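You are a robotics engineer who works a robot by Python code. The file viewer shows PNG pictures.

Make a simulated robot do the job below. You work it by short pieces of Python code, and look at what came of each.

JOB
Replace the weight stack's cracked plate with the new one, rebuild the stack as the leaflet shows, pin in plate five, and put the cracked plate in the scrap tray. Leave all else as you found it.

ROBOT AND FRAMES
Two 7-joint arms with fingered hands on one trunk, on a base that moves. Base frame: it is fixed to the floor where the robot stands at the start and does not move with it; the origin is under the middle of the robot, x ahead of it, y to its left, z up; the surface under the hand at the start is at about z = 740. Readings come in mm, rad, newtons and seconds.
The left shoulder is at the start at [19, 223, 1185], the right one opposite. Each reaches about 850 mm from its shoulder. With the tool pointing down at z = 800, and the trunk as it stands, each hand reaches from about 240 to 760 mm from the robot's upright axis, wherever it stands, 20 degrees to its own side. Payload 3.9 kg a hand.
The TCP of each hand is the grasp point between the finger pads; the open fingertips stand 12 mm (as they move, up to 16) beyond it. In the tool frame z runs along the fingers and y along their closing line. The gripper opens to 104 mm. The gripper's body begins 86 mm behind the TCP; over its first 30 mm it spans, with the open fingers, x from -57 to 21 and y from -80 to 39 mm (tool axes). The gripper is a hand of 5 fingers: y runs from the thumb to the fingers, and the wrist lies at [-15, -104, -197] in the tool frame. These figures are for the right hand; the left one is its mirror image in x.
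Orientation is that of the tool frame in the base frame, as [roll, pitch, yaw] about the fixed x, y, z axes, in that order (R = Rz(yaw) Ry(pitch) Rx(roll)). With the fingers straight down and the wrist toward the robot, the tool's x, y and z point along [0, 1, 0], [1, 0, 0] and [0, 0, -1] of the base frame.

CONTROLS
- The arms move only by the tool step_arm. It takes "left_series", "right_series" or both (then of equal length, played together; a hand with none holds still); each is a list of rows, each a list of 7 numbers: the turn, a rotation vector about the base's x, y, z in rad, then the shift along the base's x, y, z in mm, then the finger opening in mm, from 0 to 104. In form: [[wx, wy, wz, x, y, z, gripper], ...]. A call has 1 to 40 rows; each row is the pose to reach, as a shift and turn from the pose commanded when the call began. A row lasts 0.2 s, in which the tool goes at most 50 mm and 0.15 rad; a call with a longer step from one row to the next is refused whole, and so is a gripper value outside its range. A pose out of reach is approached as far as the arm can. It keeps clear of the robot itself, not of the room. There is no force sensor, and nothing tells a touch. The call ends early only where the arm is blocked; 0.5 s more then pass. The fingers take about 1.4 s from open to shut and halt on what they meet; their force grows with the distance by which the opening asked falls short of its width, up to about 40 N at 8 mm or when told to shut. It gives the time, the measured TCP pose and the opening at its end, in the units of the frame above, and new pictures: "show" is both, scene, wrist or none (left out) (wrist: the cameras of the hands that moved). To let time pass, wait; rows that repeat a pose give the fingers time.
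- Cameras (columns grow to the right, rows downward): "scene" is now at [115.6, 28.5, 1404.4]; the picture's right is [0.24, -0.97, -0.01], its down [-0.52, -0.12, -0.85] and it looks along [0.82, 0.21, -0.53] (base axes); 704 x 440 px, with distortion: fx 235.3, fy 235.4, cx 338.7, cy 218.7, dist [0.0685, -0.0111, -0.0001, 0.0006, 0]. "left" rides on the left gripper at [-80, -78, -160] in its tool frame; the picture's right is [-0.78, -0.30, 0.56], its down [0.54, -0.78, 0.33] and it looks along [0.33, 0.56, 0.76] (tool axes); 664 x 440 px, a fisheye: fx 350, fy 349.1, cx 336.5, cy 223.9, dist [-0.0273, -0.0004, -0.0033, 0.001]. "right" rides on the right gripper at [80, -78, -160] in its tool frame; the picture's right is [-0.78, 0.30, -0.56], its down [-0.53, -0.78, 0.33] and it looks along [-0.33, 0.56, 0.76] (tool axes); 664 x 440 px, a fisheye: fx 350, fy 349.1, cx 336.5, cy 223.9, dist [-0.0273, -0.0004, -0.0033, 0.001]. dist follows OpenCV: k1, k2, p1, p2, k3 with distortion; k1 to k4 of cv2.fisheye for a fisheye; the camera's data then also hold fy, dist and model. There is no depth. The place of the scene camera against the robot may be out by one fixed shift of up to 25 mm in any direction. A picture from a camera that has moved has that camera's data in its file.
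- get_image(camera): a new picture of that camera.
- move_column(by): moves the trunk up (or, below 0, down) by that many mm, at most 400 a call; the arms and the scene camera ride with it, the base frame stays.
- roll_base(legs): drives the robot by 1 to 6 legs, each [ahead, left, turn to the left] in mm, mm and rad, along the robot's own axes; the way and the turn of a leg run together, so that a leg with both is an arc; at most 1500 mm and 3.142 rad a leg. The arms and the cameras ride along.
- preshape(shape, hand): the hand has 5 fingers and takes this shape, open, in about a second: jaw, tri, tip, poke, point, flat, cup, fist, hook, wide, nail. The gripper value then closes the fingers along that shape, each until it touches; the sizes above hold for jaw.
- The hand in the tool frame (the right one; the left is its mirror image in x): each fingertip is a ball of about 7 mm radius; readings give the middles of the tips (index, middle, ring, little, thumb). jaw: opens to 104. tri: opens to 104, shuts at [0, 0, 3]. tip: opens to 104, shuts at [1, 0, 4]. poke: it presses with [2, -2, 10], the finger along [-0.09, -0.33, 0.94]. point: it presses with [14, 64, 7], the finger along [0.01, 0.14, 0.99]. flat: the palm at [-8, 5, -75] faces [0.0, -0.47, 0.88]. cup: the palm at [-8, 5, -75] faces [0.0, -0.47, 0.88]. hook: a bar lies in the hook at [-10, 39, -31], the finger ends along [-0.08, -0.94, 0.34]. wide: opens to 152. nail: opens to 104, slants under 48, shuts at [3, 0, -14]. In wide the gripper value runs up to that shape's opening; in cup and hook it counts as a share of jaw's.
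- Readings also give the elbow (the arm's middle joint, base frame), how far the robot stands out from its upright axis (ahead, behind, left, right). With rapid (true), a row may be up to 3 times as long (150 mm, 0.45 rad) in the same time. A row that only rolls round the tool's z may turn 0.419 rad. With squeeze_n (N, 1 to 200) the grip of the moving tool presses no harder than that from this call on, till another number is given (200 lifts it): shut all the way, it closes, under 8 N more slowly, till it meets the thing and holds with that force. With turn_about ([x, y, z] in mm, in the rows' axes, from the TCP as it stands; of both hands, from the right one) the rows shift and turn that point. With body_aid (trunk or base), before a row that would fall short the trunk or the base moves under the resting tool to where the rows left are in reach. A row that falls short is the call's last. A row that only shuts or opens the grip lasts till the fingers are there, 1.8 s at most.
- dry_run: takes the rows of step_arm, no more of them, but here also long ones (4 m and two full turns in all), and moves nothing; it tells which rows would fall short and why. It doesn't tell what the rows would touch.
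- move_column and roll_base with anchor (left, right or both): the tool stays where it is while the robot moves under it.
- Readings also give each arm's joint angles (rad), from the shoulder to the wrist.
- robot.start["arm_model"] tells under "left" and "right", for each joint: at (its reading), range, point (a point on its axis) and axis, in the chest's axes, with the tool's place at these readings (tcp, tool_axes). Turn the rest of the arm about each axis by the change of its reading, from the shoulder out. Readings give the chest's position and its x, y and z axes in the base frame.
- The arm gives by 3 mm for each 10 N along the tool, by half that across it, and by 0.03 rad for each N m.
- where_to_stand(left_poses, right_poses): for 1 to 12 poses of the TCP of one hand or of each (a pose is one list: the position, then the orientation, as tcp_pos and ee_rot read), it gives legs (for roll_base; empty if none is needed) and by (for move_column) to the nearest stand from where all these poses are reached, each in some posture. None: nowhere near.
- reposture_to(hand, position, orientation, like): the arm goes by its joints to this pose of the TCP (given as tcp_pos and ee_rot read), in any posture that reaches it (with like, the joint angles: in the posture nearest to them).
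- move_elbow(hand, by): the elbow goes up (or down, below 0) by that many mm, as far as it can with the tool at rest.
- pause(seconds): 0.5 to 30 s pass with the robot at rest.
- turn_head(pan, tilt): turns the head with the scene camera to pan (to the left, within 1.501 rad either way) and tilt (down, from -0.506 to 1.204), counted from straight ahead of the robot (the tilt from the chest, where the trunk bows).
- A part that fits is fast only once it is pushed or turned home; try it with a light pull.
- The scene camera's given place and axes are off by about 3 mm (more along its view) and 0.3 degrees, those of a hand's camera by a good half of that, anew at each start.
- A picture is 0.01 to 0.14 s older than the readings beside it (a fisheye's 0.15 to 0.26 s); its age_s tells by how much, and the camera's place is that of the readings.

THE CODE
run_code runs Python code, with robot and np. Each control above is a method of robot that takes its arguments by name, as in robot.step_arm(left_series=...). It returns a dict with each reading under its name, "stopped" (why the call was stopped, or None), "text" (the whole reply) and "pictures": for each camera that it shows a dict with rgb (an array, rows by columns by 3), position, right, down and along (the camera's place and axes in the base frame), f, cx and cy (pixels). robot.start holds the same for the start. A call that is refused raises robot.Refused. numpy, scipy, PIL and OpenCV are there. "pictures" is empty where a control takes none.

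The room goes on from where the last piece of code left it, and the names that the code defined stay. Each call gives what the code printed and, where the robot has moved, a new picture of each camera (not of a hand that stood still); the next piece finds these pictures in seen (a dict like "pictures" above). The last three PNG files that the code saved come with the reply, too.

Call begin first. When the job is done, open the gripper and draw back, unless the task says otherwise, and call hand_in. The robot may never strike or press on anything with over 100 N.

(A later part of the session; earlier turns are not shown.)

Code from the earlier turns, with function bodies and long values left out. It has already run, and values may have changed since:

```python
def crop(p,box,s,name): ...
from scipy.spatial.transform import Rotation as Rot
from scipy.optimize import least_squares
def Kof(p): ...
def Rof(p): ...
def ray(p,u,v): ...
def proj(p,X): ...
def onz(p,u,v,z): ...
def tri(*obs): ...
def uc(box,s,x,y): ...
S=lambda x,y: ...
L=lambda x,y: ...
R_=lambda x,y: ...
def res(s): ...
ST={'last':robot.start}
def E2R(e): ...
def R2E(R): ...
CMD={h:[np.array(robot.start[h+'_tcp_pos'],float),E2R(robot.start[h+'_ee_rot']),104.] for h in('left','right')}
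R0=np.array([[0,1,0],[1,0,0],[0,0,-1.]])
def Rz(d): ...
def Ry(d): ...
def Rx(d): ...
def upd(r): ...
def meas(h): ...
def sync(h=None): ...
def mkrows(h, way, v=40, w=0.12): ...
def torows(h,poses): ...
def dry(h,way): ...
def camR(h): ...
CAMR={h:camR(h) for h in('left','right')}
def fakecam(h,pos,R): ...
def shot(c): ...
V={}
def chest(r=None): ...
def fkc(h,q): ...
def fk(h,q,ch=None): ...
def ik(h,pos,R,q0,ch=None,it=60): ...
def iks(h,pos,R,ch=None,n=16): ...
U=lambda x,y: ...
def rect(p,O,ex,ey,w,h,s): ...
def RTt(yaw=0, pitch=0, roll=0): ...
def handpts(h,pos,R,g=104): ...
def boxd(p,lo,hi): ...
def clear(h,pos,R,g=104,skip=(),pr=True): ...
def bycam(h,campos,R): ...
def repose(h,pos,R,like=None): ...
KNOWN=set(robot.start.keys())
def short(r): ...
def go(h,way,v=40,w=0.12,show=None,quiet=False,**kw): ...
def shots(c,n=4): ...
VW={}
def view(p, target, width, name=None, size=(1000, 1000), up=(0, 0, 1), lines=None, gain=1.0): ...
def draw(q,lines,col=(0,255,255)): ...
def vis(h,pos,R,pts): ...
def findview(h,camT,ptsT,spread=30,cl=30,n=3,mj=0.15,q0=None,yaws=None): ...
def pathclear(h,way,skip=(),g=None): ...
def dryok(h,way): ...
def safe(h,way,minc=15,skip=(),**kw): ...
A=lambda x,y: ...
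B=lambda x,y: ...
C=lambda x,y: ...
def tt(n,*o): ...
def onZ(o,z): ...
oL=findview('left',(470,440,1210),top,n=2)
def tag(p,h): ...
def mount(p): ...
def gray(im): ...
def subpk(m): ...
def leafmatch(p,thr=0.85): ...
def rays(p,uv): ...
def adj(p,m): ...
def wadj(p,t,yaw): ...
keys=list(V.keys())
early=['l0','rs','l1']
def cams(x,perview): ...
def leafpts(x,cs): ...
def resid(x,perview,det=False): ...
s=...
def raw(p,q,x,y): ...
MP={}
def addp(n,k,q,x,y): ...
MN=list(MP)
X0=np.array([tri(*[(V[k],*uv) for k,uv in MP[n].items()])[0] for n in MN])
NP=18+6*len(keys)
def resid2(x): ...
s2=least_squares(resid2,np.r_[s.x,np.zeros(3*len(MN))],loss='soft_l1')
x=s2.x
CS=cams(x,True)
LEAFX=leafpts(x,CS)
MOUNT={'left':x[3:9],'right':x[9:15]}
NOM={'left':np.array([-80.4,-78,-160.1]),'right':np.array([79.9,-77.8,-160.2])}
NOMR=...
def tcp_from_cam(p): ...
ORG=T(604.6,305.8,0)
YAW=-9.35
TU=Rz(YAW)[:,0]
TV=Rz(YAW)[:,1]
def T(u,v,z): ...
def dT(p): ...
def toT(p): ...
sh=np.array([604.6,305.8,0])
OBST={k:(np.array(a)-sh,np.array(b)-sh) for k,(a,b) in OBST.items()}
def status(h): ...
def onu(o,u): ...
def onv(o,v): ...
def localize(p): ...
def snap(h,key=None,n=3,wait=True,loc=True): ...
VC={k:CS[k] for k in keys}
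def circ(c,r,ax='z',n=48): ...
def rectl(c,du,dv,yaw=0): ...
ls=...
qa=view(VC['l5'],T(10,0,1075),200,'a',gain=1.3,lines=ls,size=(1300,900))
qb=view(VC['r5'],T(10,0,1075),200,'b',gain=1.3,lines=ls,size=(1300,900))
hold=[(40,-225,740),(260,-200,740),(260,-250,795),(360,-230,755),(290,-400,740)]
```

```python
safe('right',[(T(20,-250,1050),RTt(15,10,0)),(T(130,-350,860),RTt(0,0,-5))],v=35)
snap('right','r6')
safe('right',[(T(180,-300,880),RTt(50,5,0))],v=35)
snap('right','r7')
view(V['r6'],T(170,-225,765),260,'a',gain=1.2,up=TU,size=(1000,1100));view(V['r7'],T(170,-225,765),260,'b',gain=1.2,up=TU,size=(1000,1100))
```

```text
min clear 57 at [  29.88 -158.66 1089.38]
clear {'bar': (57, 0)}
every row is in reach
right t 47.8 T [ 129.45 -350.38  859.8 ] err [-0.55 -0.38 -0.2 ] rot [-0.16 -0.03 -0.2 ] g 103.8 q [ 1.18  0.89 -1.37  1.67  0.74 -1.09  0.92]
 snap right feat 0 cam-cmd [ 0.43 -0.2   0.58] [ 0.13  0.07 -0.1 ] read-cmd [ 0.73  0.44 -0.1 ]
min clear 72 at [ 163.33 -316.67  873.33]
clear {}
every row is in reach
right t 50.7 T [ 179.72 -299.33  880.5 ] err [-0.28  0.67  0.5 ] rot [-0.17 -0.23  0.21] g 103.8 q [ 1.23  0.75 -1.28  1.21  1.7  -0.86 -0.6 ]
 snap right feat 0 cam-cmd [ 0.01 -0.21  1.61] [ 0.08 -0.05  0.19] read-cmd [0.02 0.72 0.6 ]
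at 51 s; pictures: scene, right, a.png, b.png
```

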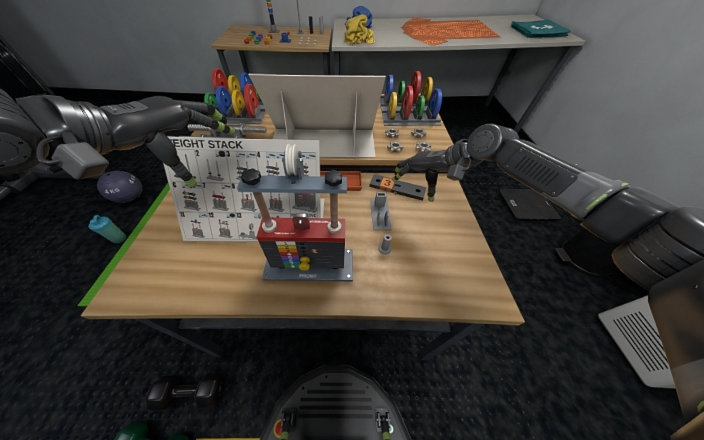

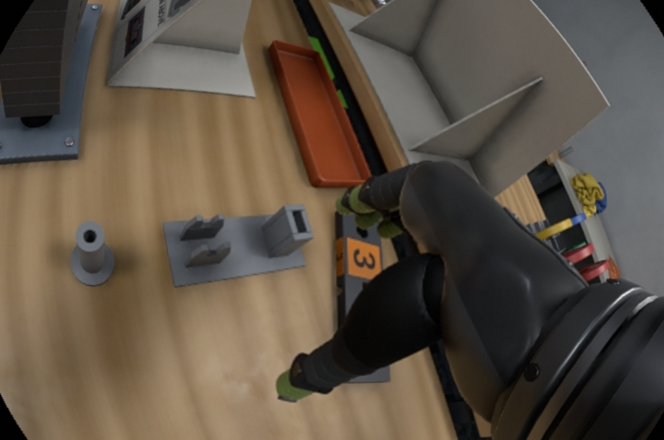

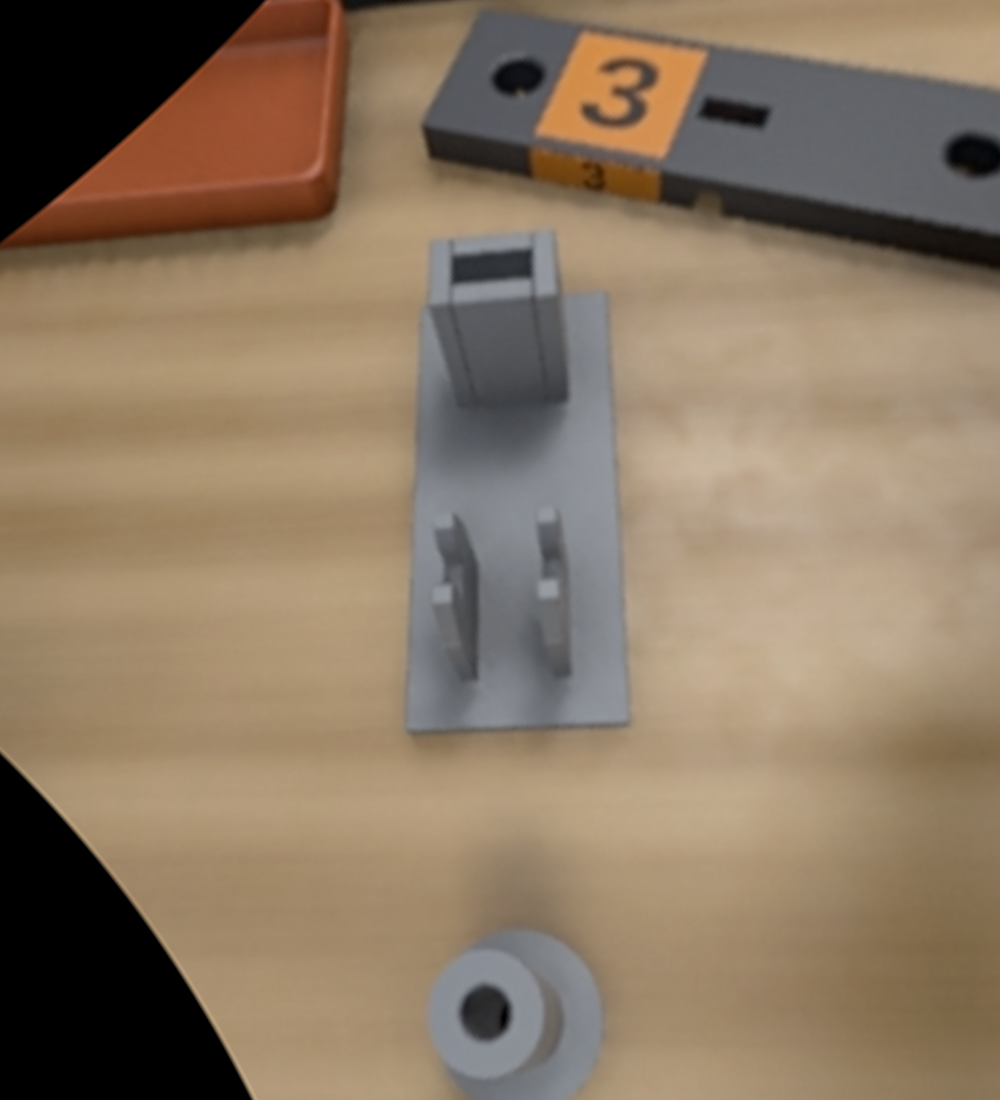

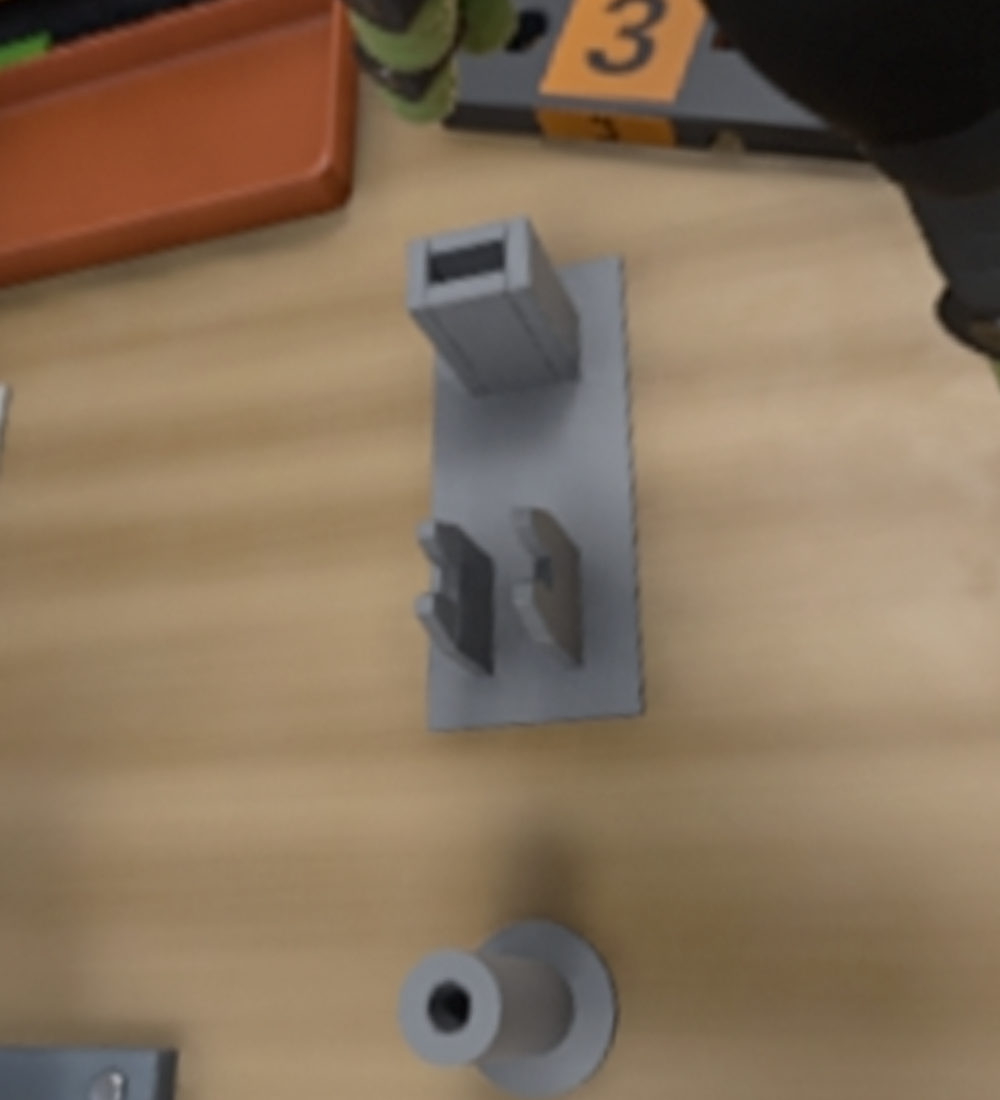

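```python
qa6=VW['a'];qb7=VW['b']
view(VC['r0'],T(170,-225,765),260,'a',gain=1.2,size=(1100,800));view(VC['l5'],T(150,-225,765),160,'b',gain=1.2,size=(800,800));view(VC['r5'],T(150,-225,765),200,'c',gain=1.2,size=(800,800))
```

```text
at 51 s; pictures: a.png, b.png, c.png
```

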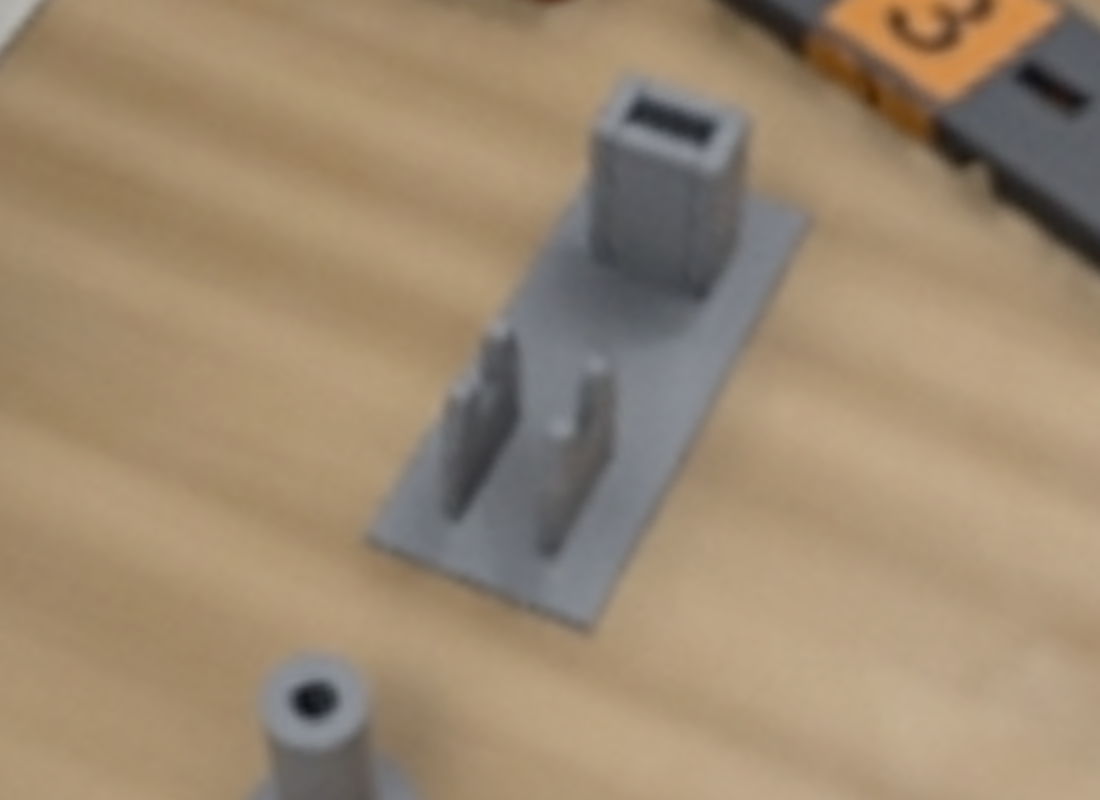

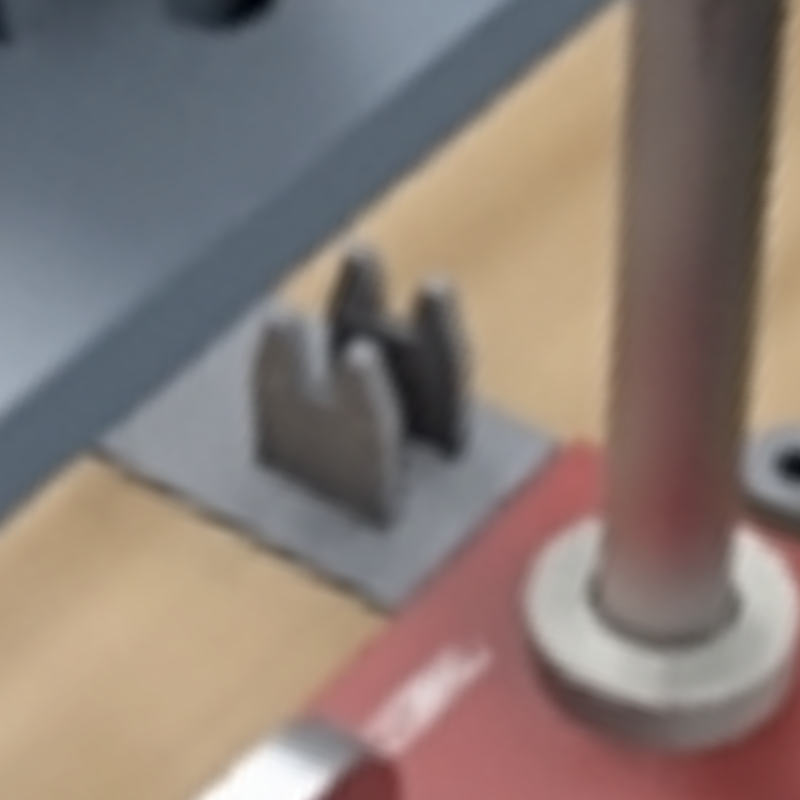

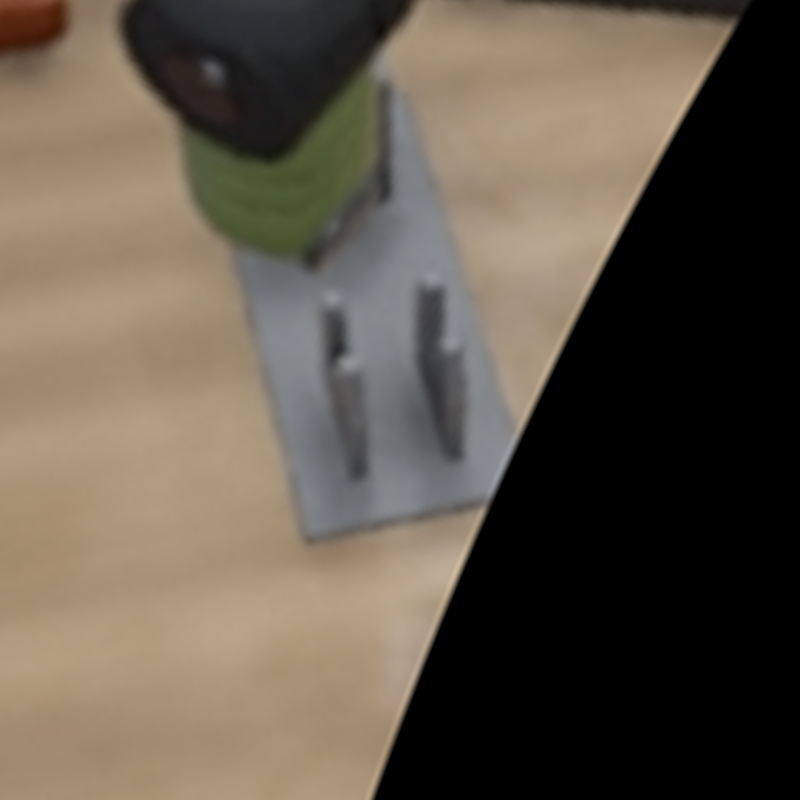

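```python
A6=lambda x,y:(qa6,x,y);B7=lambda x,y:(qb7,x,y)
tt('tipLB',A6(445,521),B7(427,530),A(499,328),B(286,317),C(333,299))
tt('tipLF',A6(442,595),B7(424,602),A(463,386),B(360,348),C(346,364))
tt('tipRB',A6(547,515),B7(521,515),A(596,364),B(360,250),C(430,282))
tt('tipRF',A6(548,588),B7(522,592),A(560,427),B(436,285),C(450,346))
tt('sock',A6(492,265),B7(467,263),A(671,122))
tt('post',A6(485,1012),B7(449,1005),A(315,700))
tt('plFL',A6(406,731),B7(428,730),A(367,539),C(306,539))
tt('plFR',A6(630,723),B7(643,713),A(592,629))
for p in [(452,256),(532,248),(532,276),(452,284)]: print(onZ(A6(*p),795))
print(onZ(A6(460,1012),794),onZ(A6(510,1012),794),onZ(A6(428,1012),794),onZ(A6(543,1012),794))
for shp in ('tip','tri','jaw'):
    upd(robot.preshape(shape=shp,hand='right'));CMD['right'][2]=104
    for g in (75,56,35,16):
        r=go('right',[(None,None,g)],quiet=True);print(shp,g,r['right_grip_width'],r['right_fingertips'])
```

```text
tipLB [ 169.19 -213.06  785.86] [4.7, 0.5, 4.2, 1.7, 1.7]
tipLF [ 150.11 -212.83  786.59] [6.5, 1.5, 3.1, 4.7, 5.6]
tipRB [ 169.36 -237.7   785.88] [6.0, 1.8, 4.4, 0.3, 2.4]
tipRF [ 150.   -237.75  785.99] [5.3, 0.7, 3.9, 3.2, 3.4]
sock [ 236.51 -226.67  796.94] [1.4, 2.6, 4.2]
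post [  59.18 -226.03  799.45] [3.5, 3.0, 4.0]
plFL [ 129.6  -196.04  741.42] [2.6, 0.5, 1.0, 1.4]
plFR [ 128.76 -255.95  744.19] [0.9, 1.8, 2.4]
[ 242.44 -216.05  795.  ]
[ 242.79 -237.31  795.  ]
[ 233.59 -237.19  795.  ]
[ 233.17 -216.23  795.  ]
[  59.02 -220.98  794.  ] [  58.99 -230.64  794.  ] [  59.04 -214.75  794.  ] [  58.97 -236.95  794.  ]
tip 75 71.8 [[1.1, 43.8, 4.3], [-9.1, -3.6, -47.2], [-25.2, -7.5, -56.1], [-36.9, -9.6, -61.3], [-0.2, -45.0, 2.4]]
tip 56 53.6 [[0.2, 34.1, 4.4], [-9.1, -3.6, -47.2], [-25.2, -6.6, -54.3], [-37.2, -7.5, -62.0], [0.2, -36.2, 3.2]]
tip 35 34.9 [[0.1, 24.6, 3.9], [-9.1, -3.6, -47.2], [-25.2, -6.6, -54.3], [-35.6, -7.4, -62.4], [0.3, -25.3, 2.9]]
tip 16 12.8 [[1.3, 12.3, 4.5], [-9.1, -3.6, -47.2], [-24.6, -6.8, -56.3], [-35.6, -7.4, -62.4], [-0.1, -13.0, 2.6]]
tri 75 75.2 [[7.6, 43.7, 3.9], [-9.0, 44.3, 3.5], [-24.8, -6.8, -54.6], [-35.6, -7.4, -62.4], [0.2, -45.1, 3.0]]
tri 56 54.7 [[7.4, 35.6, 4.2], [-9.4, 35.0, 3.9], [-24.8, -6.8, -54.6], [-35.6, -7.4, -62.4], [0.4, -36.4, 2.9]]
tri 35 36.1 [[8.2, 23.9, 4.1], [-8.9, 24.1, 3.3], [-24.8, -6.8, -54.6], [-37.0, -7.9, -61.6], [-0.6, -24.4, 2.5]]
tri 16 14.9 [[9.2, 13.4, 4.5], [-9.7, 13.7, 3.6], [-24.8, -6.8, -54.6], [-37.0, -7.9, -61.6], [-0.5, -14.5, 2.5]]
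jaw 75 72.9 [[6.3, 44.5, 3.6], [-11.4, 44.4, 4.0], [-27.2, 45.0, 0.1], [-42.0, 46.0, -14.1], [0.0, -45.3, 2.6]]
jaw 56 56.3 [[6.1, 34.8, 4.4], [-11.4, 35.2, 4.0], [-26.9, 35.6, -0.4], [-41.6, 38.0, -12.4], [0.1, -35.7, 3.0]]
jaw 35 33.7 [[6.1, 25.2, 3.9], [-10.8, 24.9, 3.5], [-27.1, 25.5, 0.1], [-42.3, 26.6, -11.5], [-0.3, -25.8, 2.6]]
jaw 16 15.5 [[6.2, 14.7, 2.6], [-10.5, 15.2, 3.8], [-26.8, 15.4, -0.2], [-42.7, 17.0, -12.1], [0.4, -15.6, 2.9]]
at 69 s; pictures: scene, right
```

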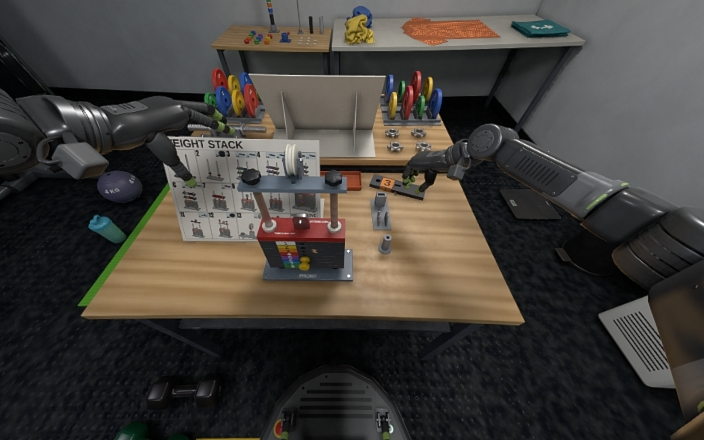

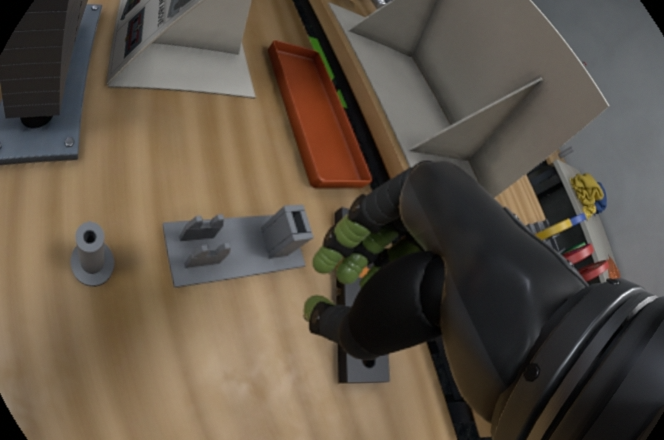

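```python
def shape(h,s):
    r=upd(robot.preshape(shape=s,hand=h));CMD[h][2]=104 if s!='wide' else 152;return r
shape('right','tip')
go('right',[(None,None,45)])
R90=RTt(90)
safe('right',[(T(120,-290,1050),RTt(70)),(T(60,-200,1165),R90),(T(24,0,1165),R90)],v=35)
snap('right','t');snap('left','t2',wait=False)
```

```text
right t 71.7 T [ 180.14 -299.37  880.7 ] err [0.14 0.63 0.7 ] rot [-0.17 -0.23  0.21] g 43.9 q [ 1.24  0.75 -1.28  1.21  1.69 -0.86 -0.59]
min clear 27 at [  31.71  -42.86 1165.  ]
clear {'pulley': (27, 1)}
every row is in reach
right t 75.7 T [  25.07   -1.4  1167.9 ] err [ 1.07 -1.4   2.9 ] rot [-0.26  0.06 -0.02] g 44.0 q [ 1.77  0.22 -1.23  1.32  1.89 -1.38 -0.39]
 snap right feat 63 cam-cmd [2.69 1.11 1.84] [-0.22  0.23  0.02] read-cmd [ 1.07 -0.18  1.7 ]
 snap left feat 86 cam-cmd [ 1.42  0.66 -1.33] [ 0.11 -0.05 -0.13] read-cmd [ 1.86  0.65 -1.2 ]
at 76 s; pictures: scene, right
```

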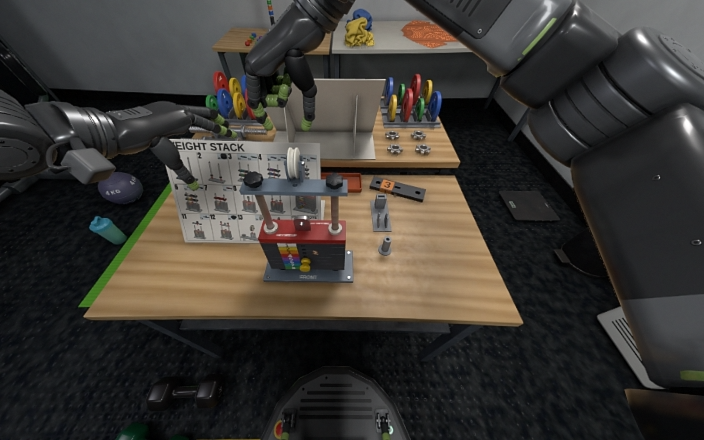

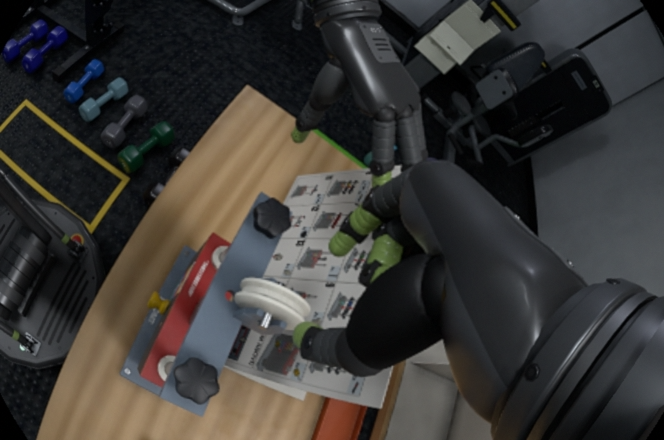

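```python
def snap(h,key=None,n=3,wait=True,loc=True,pr=False):
    if wait: upd(robot.pause(seconds=0.5))
    p=adj(tag(shots(h,n),h),MOUNT[h]);p['cmd']=[np.array(CMD[h][0]),CMD[h][1],CMD[h][2]]
    p['tips']=np.array(ST['last'][h+'_fingertips'])
    k=0
    if loc: p,k,m=localize(p)
    tp,tR=tcp_from_cam(p);wgt=0.75 if k>=20 else 0.6
    p['ep']=wgt*tp+(1-wgt)*p['tcp'];p['eR']=Rot.from_rotvec(Rot.from_matrix(tR@p['Rt'].T).as_rotvec()*wgt).as_matrix()@p['Rt'];p['nf']=k
    if pr: print(' snap',h,'feat',k,'cam',toT(tp),'read',toT(p['tcp']),'cmd',toT(CMD[h][0]))
    if key: V[key]=p
    ST['snap'+h]=p
    return p
def fine(h,pos,R,tol=0.7,rtol=0.3,it=3,first=True,v=15,mask=(1,1,1)):
    pos=np.array(pos,float)
    if first: go(h,[(pos+OFF[h][0],OFF[h][1]@R)],v=v,quiet=True)
    for i in range(it+1):
        p=snap(h,n=1);e=p['ep']-pos;er=Rot.from_matrix(p['eR']@R.T).as_rotvec()
        eT=dT(e)*mask;e=Rz(YAW)@eT
        print(' fine',h,'feat',p['nf'],'err',eT,'rot',dT(np.degrees(er)))
        if (np.abs(eT).max()<tol and np.degrees(np.abs(er)).max()<rtol) or i==it: break
        go(h,[(CMD[h][0]-0.85*e,Rot.from_rotvec(-0.8*er).as_matrix()@CMD[h][1])],quiet=True)
    OFF[h]=[CMD[h][0]-pos,CMD[h][1]@R.T]
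    return p
OFF={h:[np.zeros(3),np.eye(3)] for h in CMD}
def rel(h,du=0,dv=0,dz=0,g=None,v=15,**kw):
    return go(h,[(CMD[h][0]+Rz(YAW)@np.array([du,dv,dz],float),None,g)],v=v,**kw)
def tipl(p,n=None):
    # circles round the fingertip balls of a snap (as small crosses)
    out=[]
    for t in p['tips']:
        c=p['ep']+p['eR']@t
        for a in np.eye(3): out.append(([c-2*a,c+2*a],(255,0,255)))
    return out
p=fine('right',T(24,0.3,1135),R90)
l=snap('left',wait=False);p=snap('right',wait=False)
ls=[circ((24,8.5,1090),27,'v'),circ((24,-7.5,1090),27,'v')]+tipl(p)
view(l,T(24,0,1110),150,'a',gain=1.3,lines=ls,size=(900,900));view(p,T(24,0,1110),150,'b',gain=1.3,lines=ls,size=(900,900));
```

```text
fine right feat 44 err [2.45 0.85 0.55] rot [-0.27  0.19  0.02]
 fine right feat 43 err [ 0.29  0.12 -0.15] rot [ 0.2  -0.21 -0.02]
at 79 s; pictures: scene, right, a.png, b.png
```

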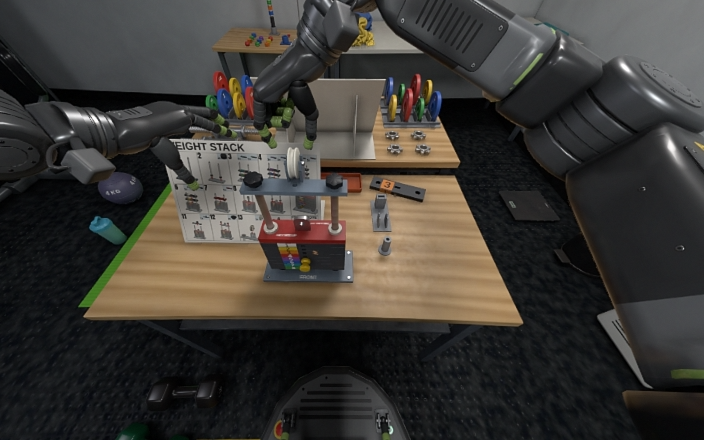

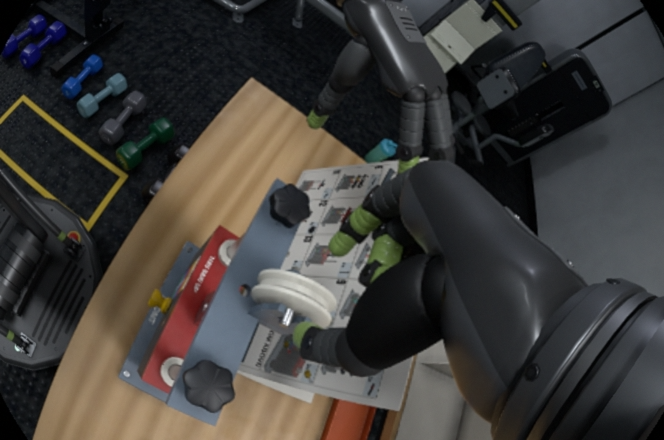

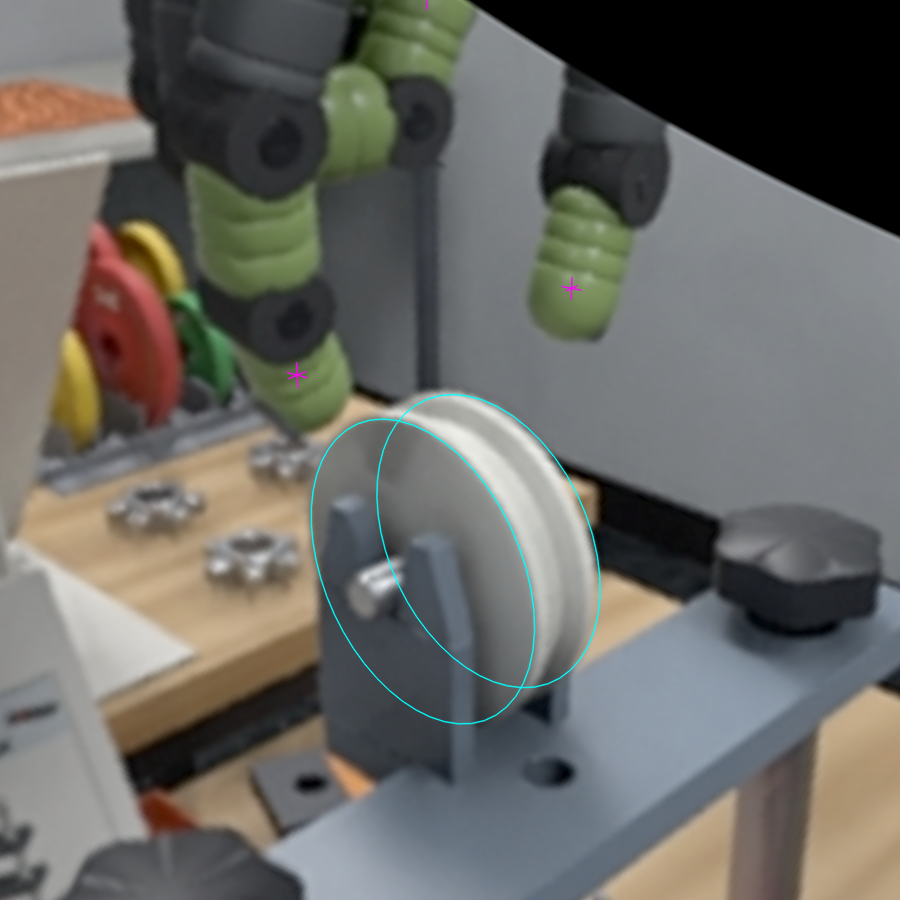

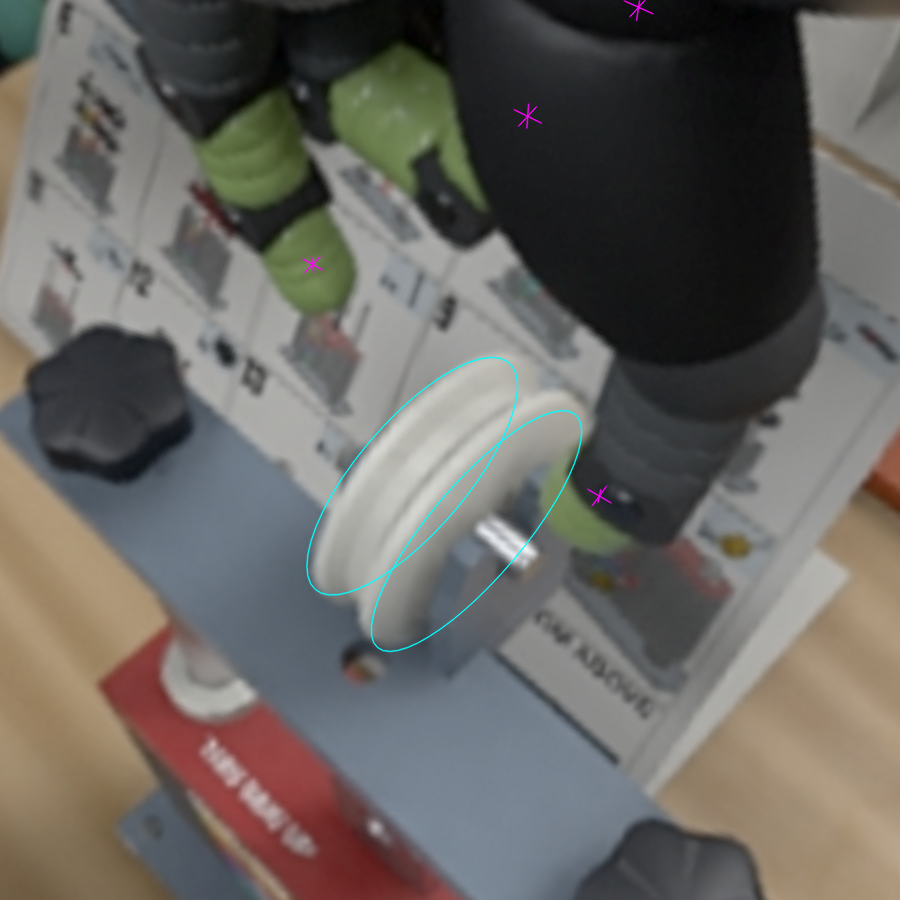

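```python
fine('right',T(24,0.6,1112.5),R90,it=1)
go('right',[(None,None,0)],squeeze_n=12)
print(ST['last']['right_fingertips'])
l=snap('left',pr=True);view(l,T(24,0,1110),150,'a',gain=1.3,size=(800,800))
rel('right',dz=8,v=4)
l=snap('left');view(l,T(24,0,1110),150,'b',gain=1.3,size=(800,800));status('right')
```

```text
fine right feat 31 err [-1.6 -0.9 -0.6] rot [ 0.19 -0.26 -0.01]
 fine right feat 31 err [ 0.49  0.43 -0.48] rot [0.14 0.3  0.01]
right t 83.8 T [  23.51    0.67 1110.8 ] err [ 0.23  0.03 -1.74] rot [-0.03  0.11 -0.02] g 12.1 q [ 1.66  0.25 -1.26  1.41  1.82 -1.3  -0.38]
[[1.3, 10.9, 4.2], [-8.8, -3.4, -51.4], [-25.1, -7.7, -60.2], [-36.2, -7.5, -66.5], [0.3, -13.3, 2.8]]
 snap left feat 86 cam [  30.87  149.8  1093.79] read [  31.36  149.93 1093.9 ] cmd [  29.49  149.38 1095.  ]
right t 85.1 T [  23.48    1.48 1119.8 ] err [ 0.2   0.84 -0.74] rot [-0.03  0.11 -0.02] g 12.1 q [ 1.68  0.25 -1.25  1.41  1.83 -1.31 -0.37]
right t 85.6 T [  23.59    1.4  1119.8 ] err [ 0.31  0.75 -0.74] rot [-0.03  0.11 -0.02] g 12.1 q [ 1.68  0.25 -1.25  1.41  1.83 -1.31 -0.37]
at 86 s; pictures: scene, right, a.png, b.png
```

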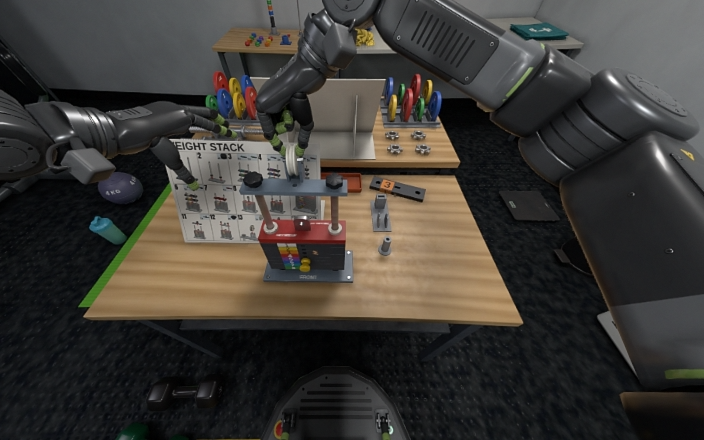

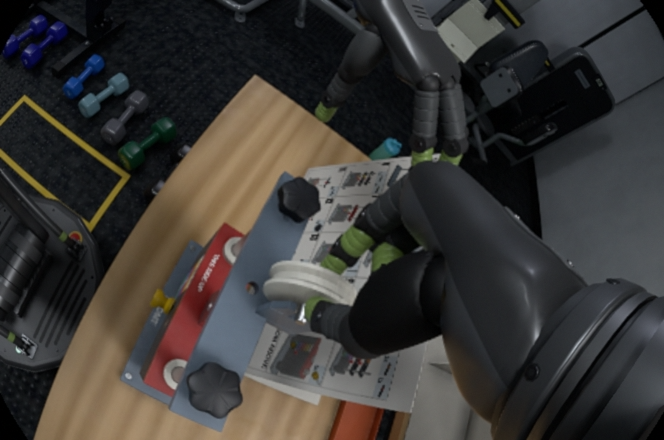

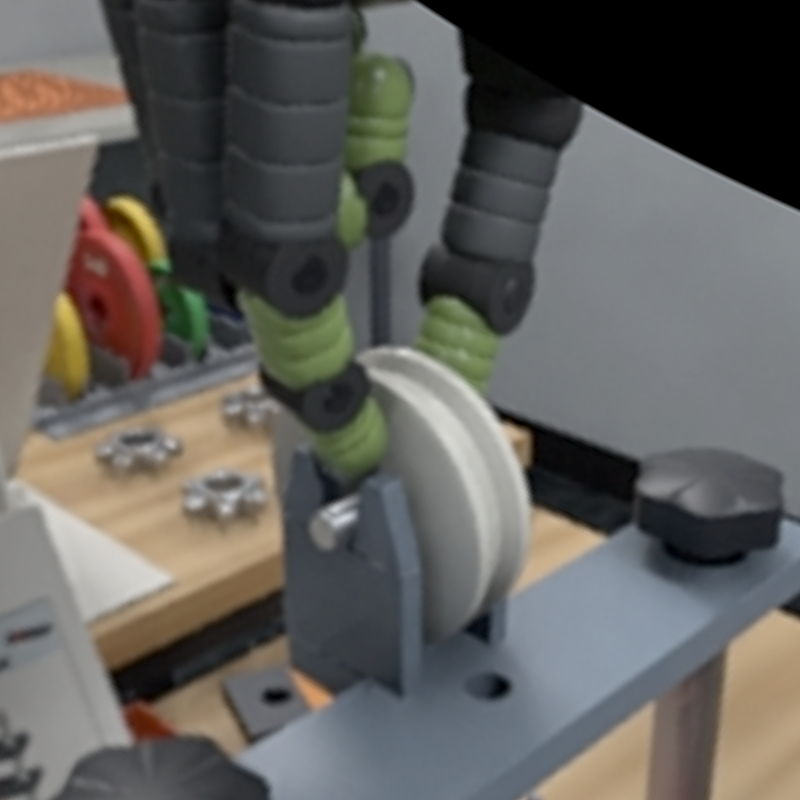

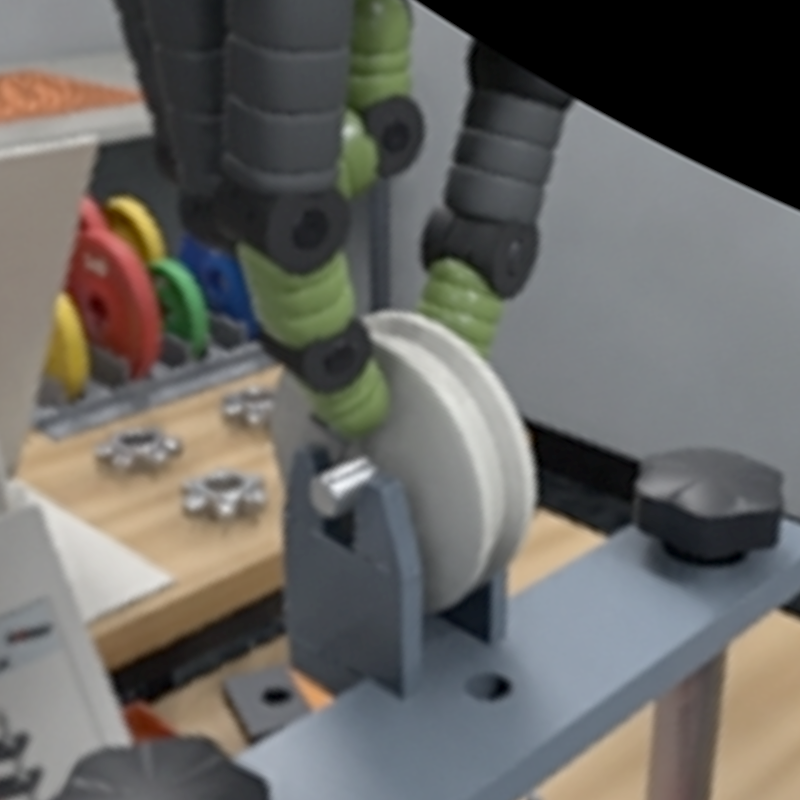

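```python
rel('right',dz=50,v=10)
l=snap('left');p=snap('right',wait=False)
c=toT(p['ep']);print(c)
ls=[circ(c+[0,8,-21.5],27,'v'),circ(c+[0,-8,-21.5],27,'v'),circ(c+[0,20,-21.5],3,'v'),circ(c+[0,-20,-21.5],3,'v')]
view(l,p['ep']-[0,0,25],120,'a',gain=1.3,lines=ls,size=(700,700));view(p,p['ep']-[0,0,25],120,'b',gain=1.3,lines=ls,size=(700,700));
safe('right',[(T(60,-200,1170),R90),(T(159.7,-225.4,1000),R90),(T(159.7,-225.4,850),R90)],v=25,skip=('pulley',))
p=fine('right',T(159.7,-225.4,845),R90)
ls=[[T(169.3,-213,786),T(150,-213,786),T(150,-237.7,786),T(169.3,-237.7,786),T(169.3,-213,786)]]
view(p,T(160,-225,800),120,'c',gain=1.3,lines=ls,size=(700,700));
```

```text
right t 87.0 T [  23.25    1.04 1170.9 ] err [-0.03  0.39  0.36] rot [-0.03  0.11 -0.02] g 12.1 q [ 1.75  0.21 -1.21  1.32  1.88 -1.38 -0.38]
[  24.35    1.96 1170.26]
min clear 40 at [ 159.7 -225.4  850. ]
clear {'holder': (40, 1)}
every row is in reach
right t 92.5 T [ 159.25 -226.09  849.2 ] err [-0.45 -0.69 -0.8 ] rot [-0.26  0.34 -0.02] g 12.2 q [ 1.25  0.4  -1.23  0.77  1.84 -1.29 -1.35]
 fine right feat 0 err [-1.75 -0.68  1.27] rot [0.17 0.35 0.04]
 fine right feat 18 err [ 0.13 -0.4  -0.34] rot [ 0.12 -0.13 -0.01]
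at 95 s; pictures: scene, right, a.png, b.png, c.png
```

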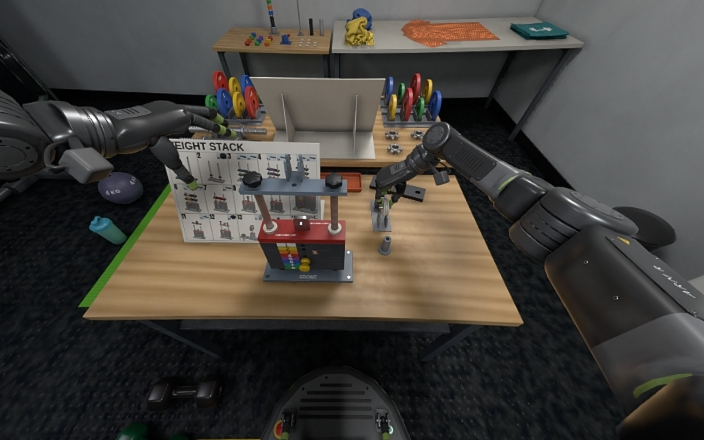

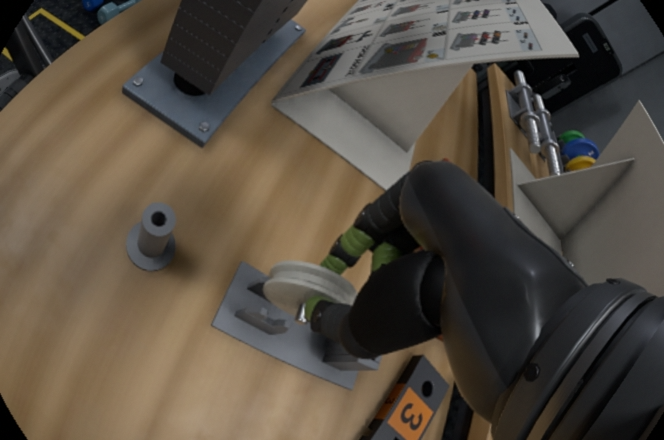

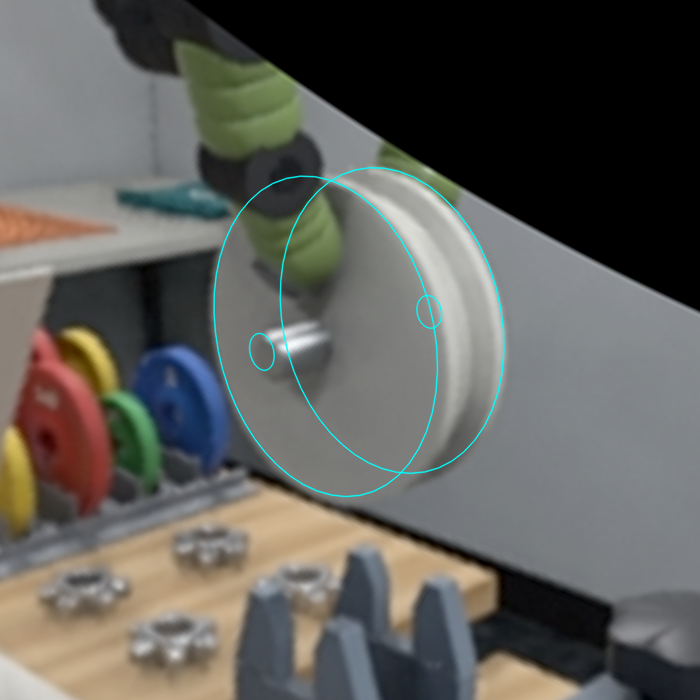

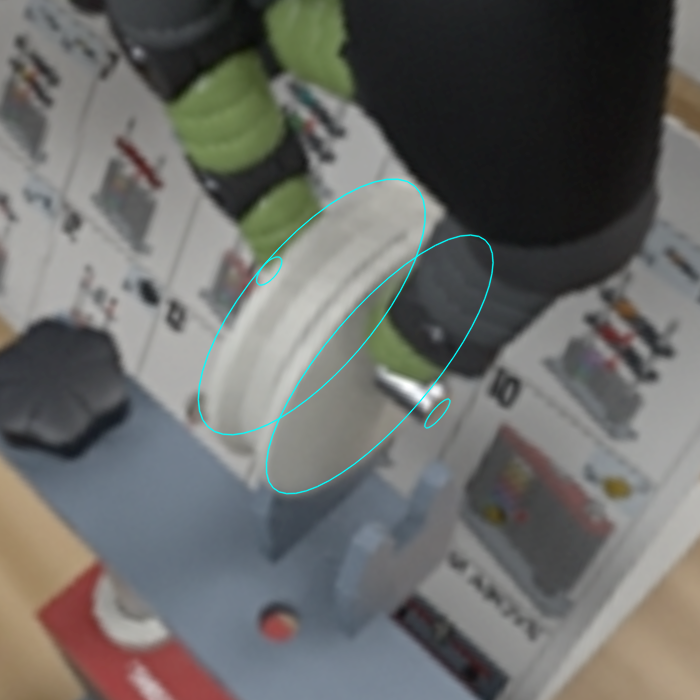

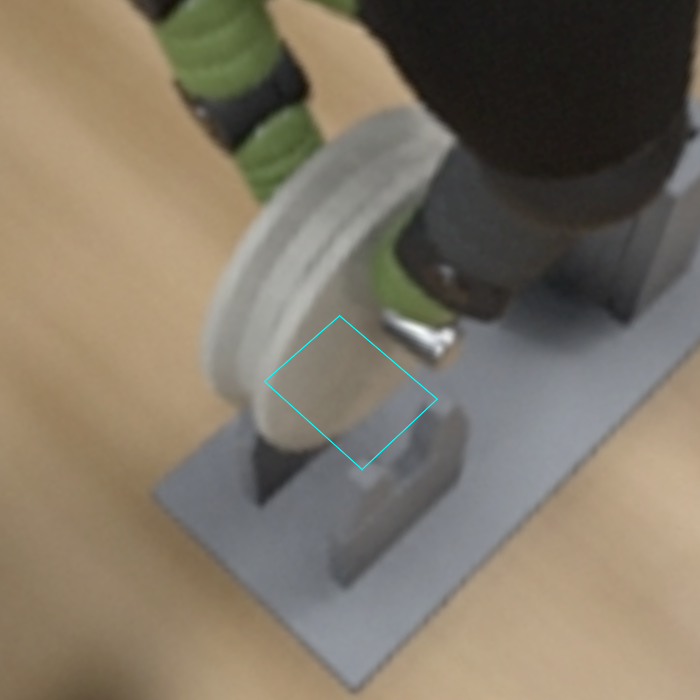

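```python
dryok('right',[(CMD['right'][0]-[0,0,52],None)])
p=fine('right',T(159.7,-225.9,812),R90,v=8,it=1)
view(p,T(160,-225,785),120,'a',gain=1.3,size=(700,700))
rel('right',dz=-15.5,v=4)
p=snap('right',pr=True);view(p,T(160,-225,785),120,'b',gain=1.3,size=(700,700));
```

```text
every row is in reach
 fine right feat 13 err [ 1.46 -0.84 -0.45] rot [ 0.1  -0.15  0.06]
 fine right feat 0 err [-0.71  0.12  0.5 ] rot [ 0.18 -0.14  0.03]
right t 98.8 T [ 159.11 -225.2   797.5 ] err [-0.12 -0.63  1.66] rot [ 0.24 -0.07  0.13] g 11.3 q [ 1.18  0.33 -1.2   0.61  1.82 -1.25 -1.48]
 snap right feat 12 cam [ 159.7  -224.68  797.95] read [ 159.12 -225.3   797.3 ] cmd [ 159.23 -224.57  795.84]
at 99 s; pictures: scene, right, a.png, b.png
```

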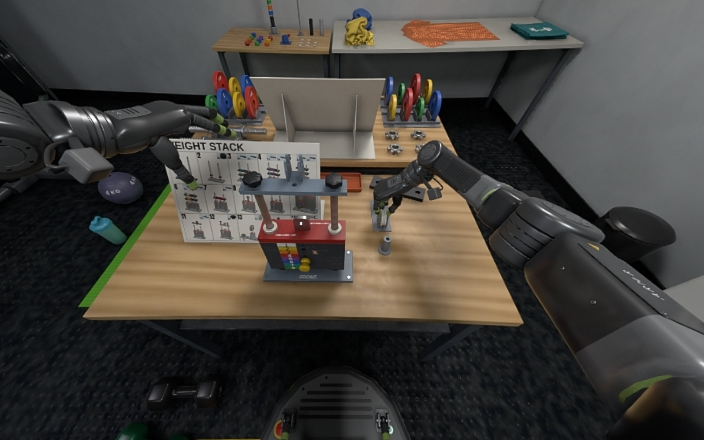

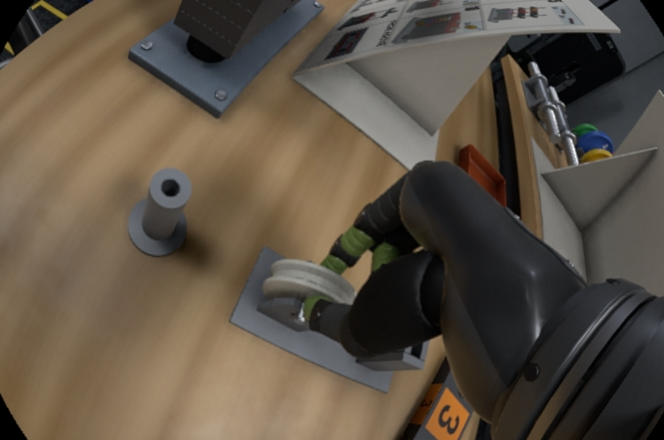

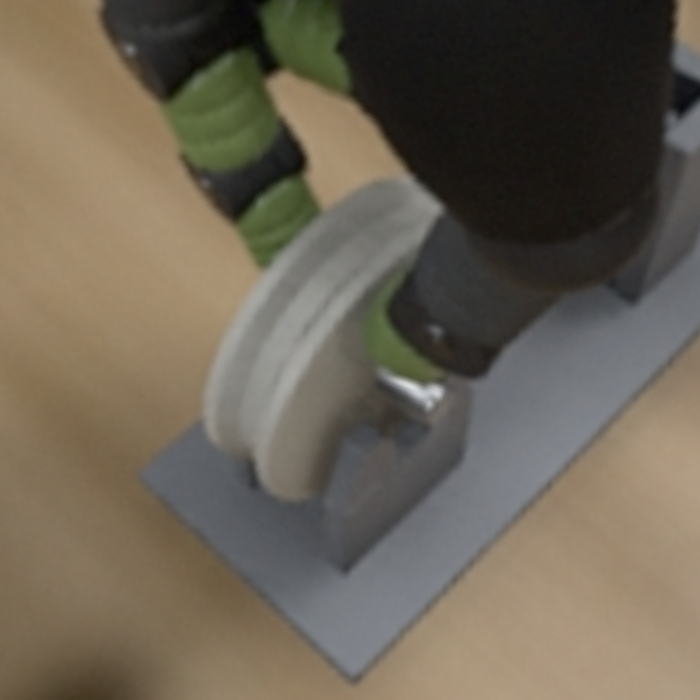

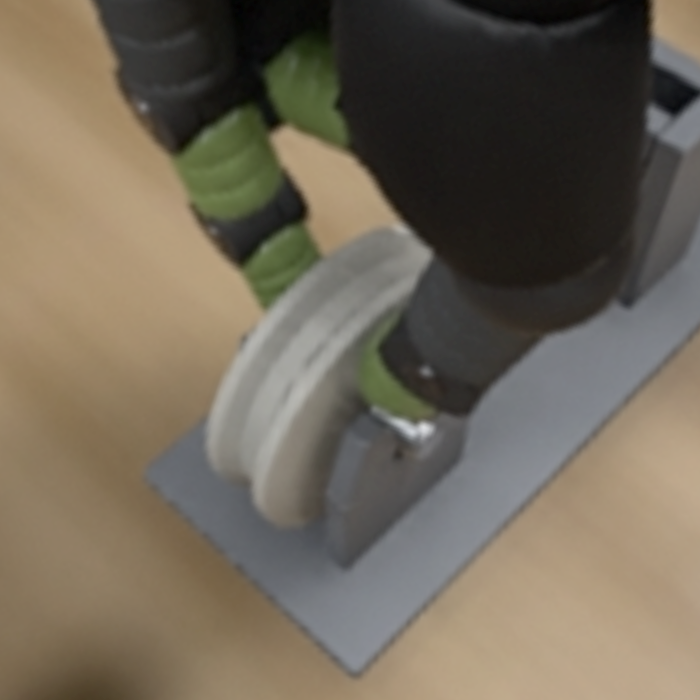

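```python
rel('right',dz=-1,v=4,quiet=True)
go('right',[(None,None,42)]);rel('right',dz=50,v=15)
p=snap('right','cradle_after');view(p,T(160,-225,785),120,'a',gain=1.3,size=(700,700));
OBST['pulley']=(np.array([8,-15,1040]),np.array([40,15,1103]));OBST['cradle']=(np.array([130,-245,740]),np.array([190,-205,802]))
go('right',[(T(120,-250,1000),RTt(60))],v=35)
shape('right','tri');go('right',[(None,None,60)],quiet=True)
safe('right',[(T(30,-200,1130),RTt(20)),(T(0,-75,1130),RTt(0))],v=35)
OFF['right']=[np.zeros(3),np.eye(3)]
p=fine('right',T(0,-75,1100),RTt(0))
l=snap('left',wait=False)
ls=[circ((0,-75,1074),17.5),circ((0,-75,1064),17.5),rectl((0,0,1058),38,200)]+tipl(p)
view(l,T(0,-75,1080),150,'b',gain=1.4,lines=ls,size=(800,800));view(p,T(0,-75,1080),150,'c',gain=1.4,lines=ls,size=(800,800));
```

```text
right t 101.5 T [ 158.27 -224.42  795.3 ] err [-0.96  0.14  0.46] rot [ 0.24 -0.07  0.13] g 40.9 q [ 1.18  0.33 -1.2   0.61  1.82 -1.25 -1.49]
right t 102.9 T [ 159.07 -225.    845.7 ] err [-0.15 -0.43  0.86] rot [0.13 0.05 0.12] g 40.9 q [ 1.24  0.4  -1.24  0.76  1.84 -1.28 -1.37]
right t 105.5 T [ 120.79 -247.92 1000.7 ] err [0.79 2.08 0.7 ] rot [-0.13  0.07  0.07] g 40.9 q [ 1.43  0.78 -1.26  1.48  1.67 -1.14 -0.4 ]
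min clear 44 at [   0.  -75. 1130.]
clear {'bar': (44, 1), 'pulley': (50, 0)}
every row is in reach
right t 110.6 T [  -1.53  -75.   1126.4 ] err [-1.53  0.   -3.6 ] rot [ 0.   -0.15  0.14] g 61.3 q [ 1.87  0.33 -1.4   1.92  1.24 -1.73  1.53]
 fine right feat 107 err [ 0.2   2.69 -0.64] rot [-0.2  -0.08  0.19]
 fine right feat 107 err [ 0.53 -0.09  0.92] rot [ 0.25 -0.01 -0.31]
 fine right feat 107 err [ 0.27 -0.04  0.05] rot [0.19 0.05 0.18]
at 115 s; pictures: scene, right, a.png, b.png, c.png
```

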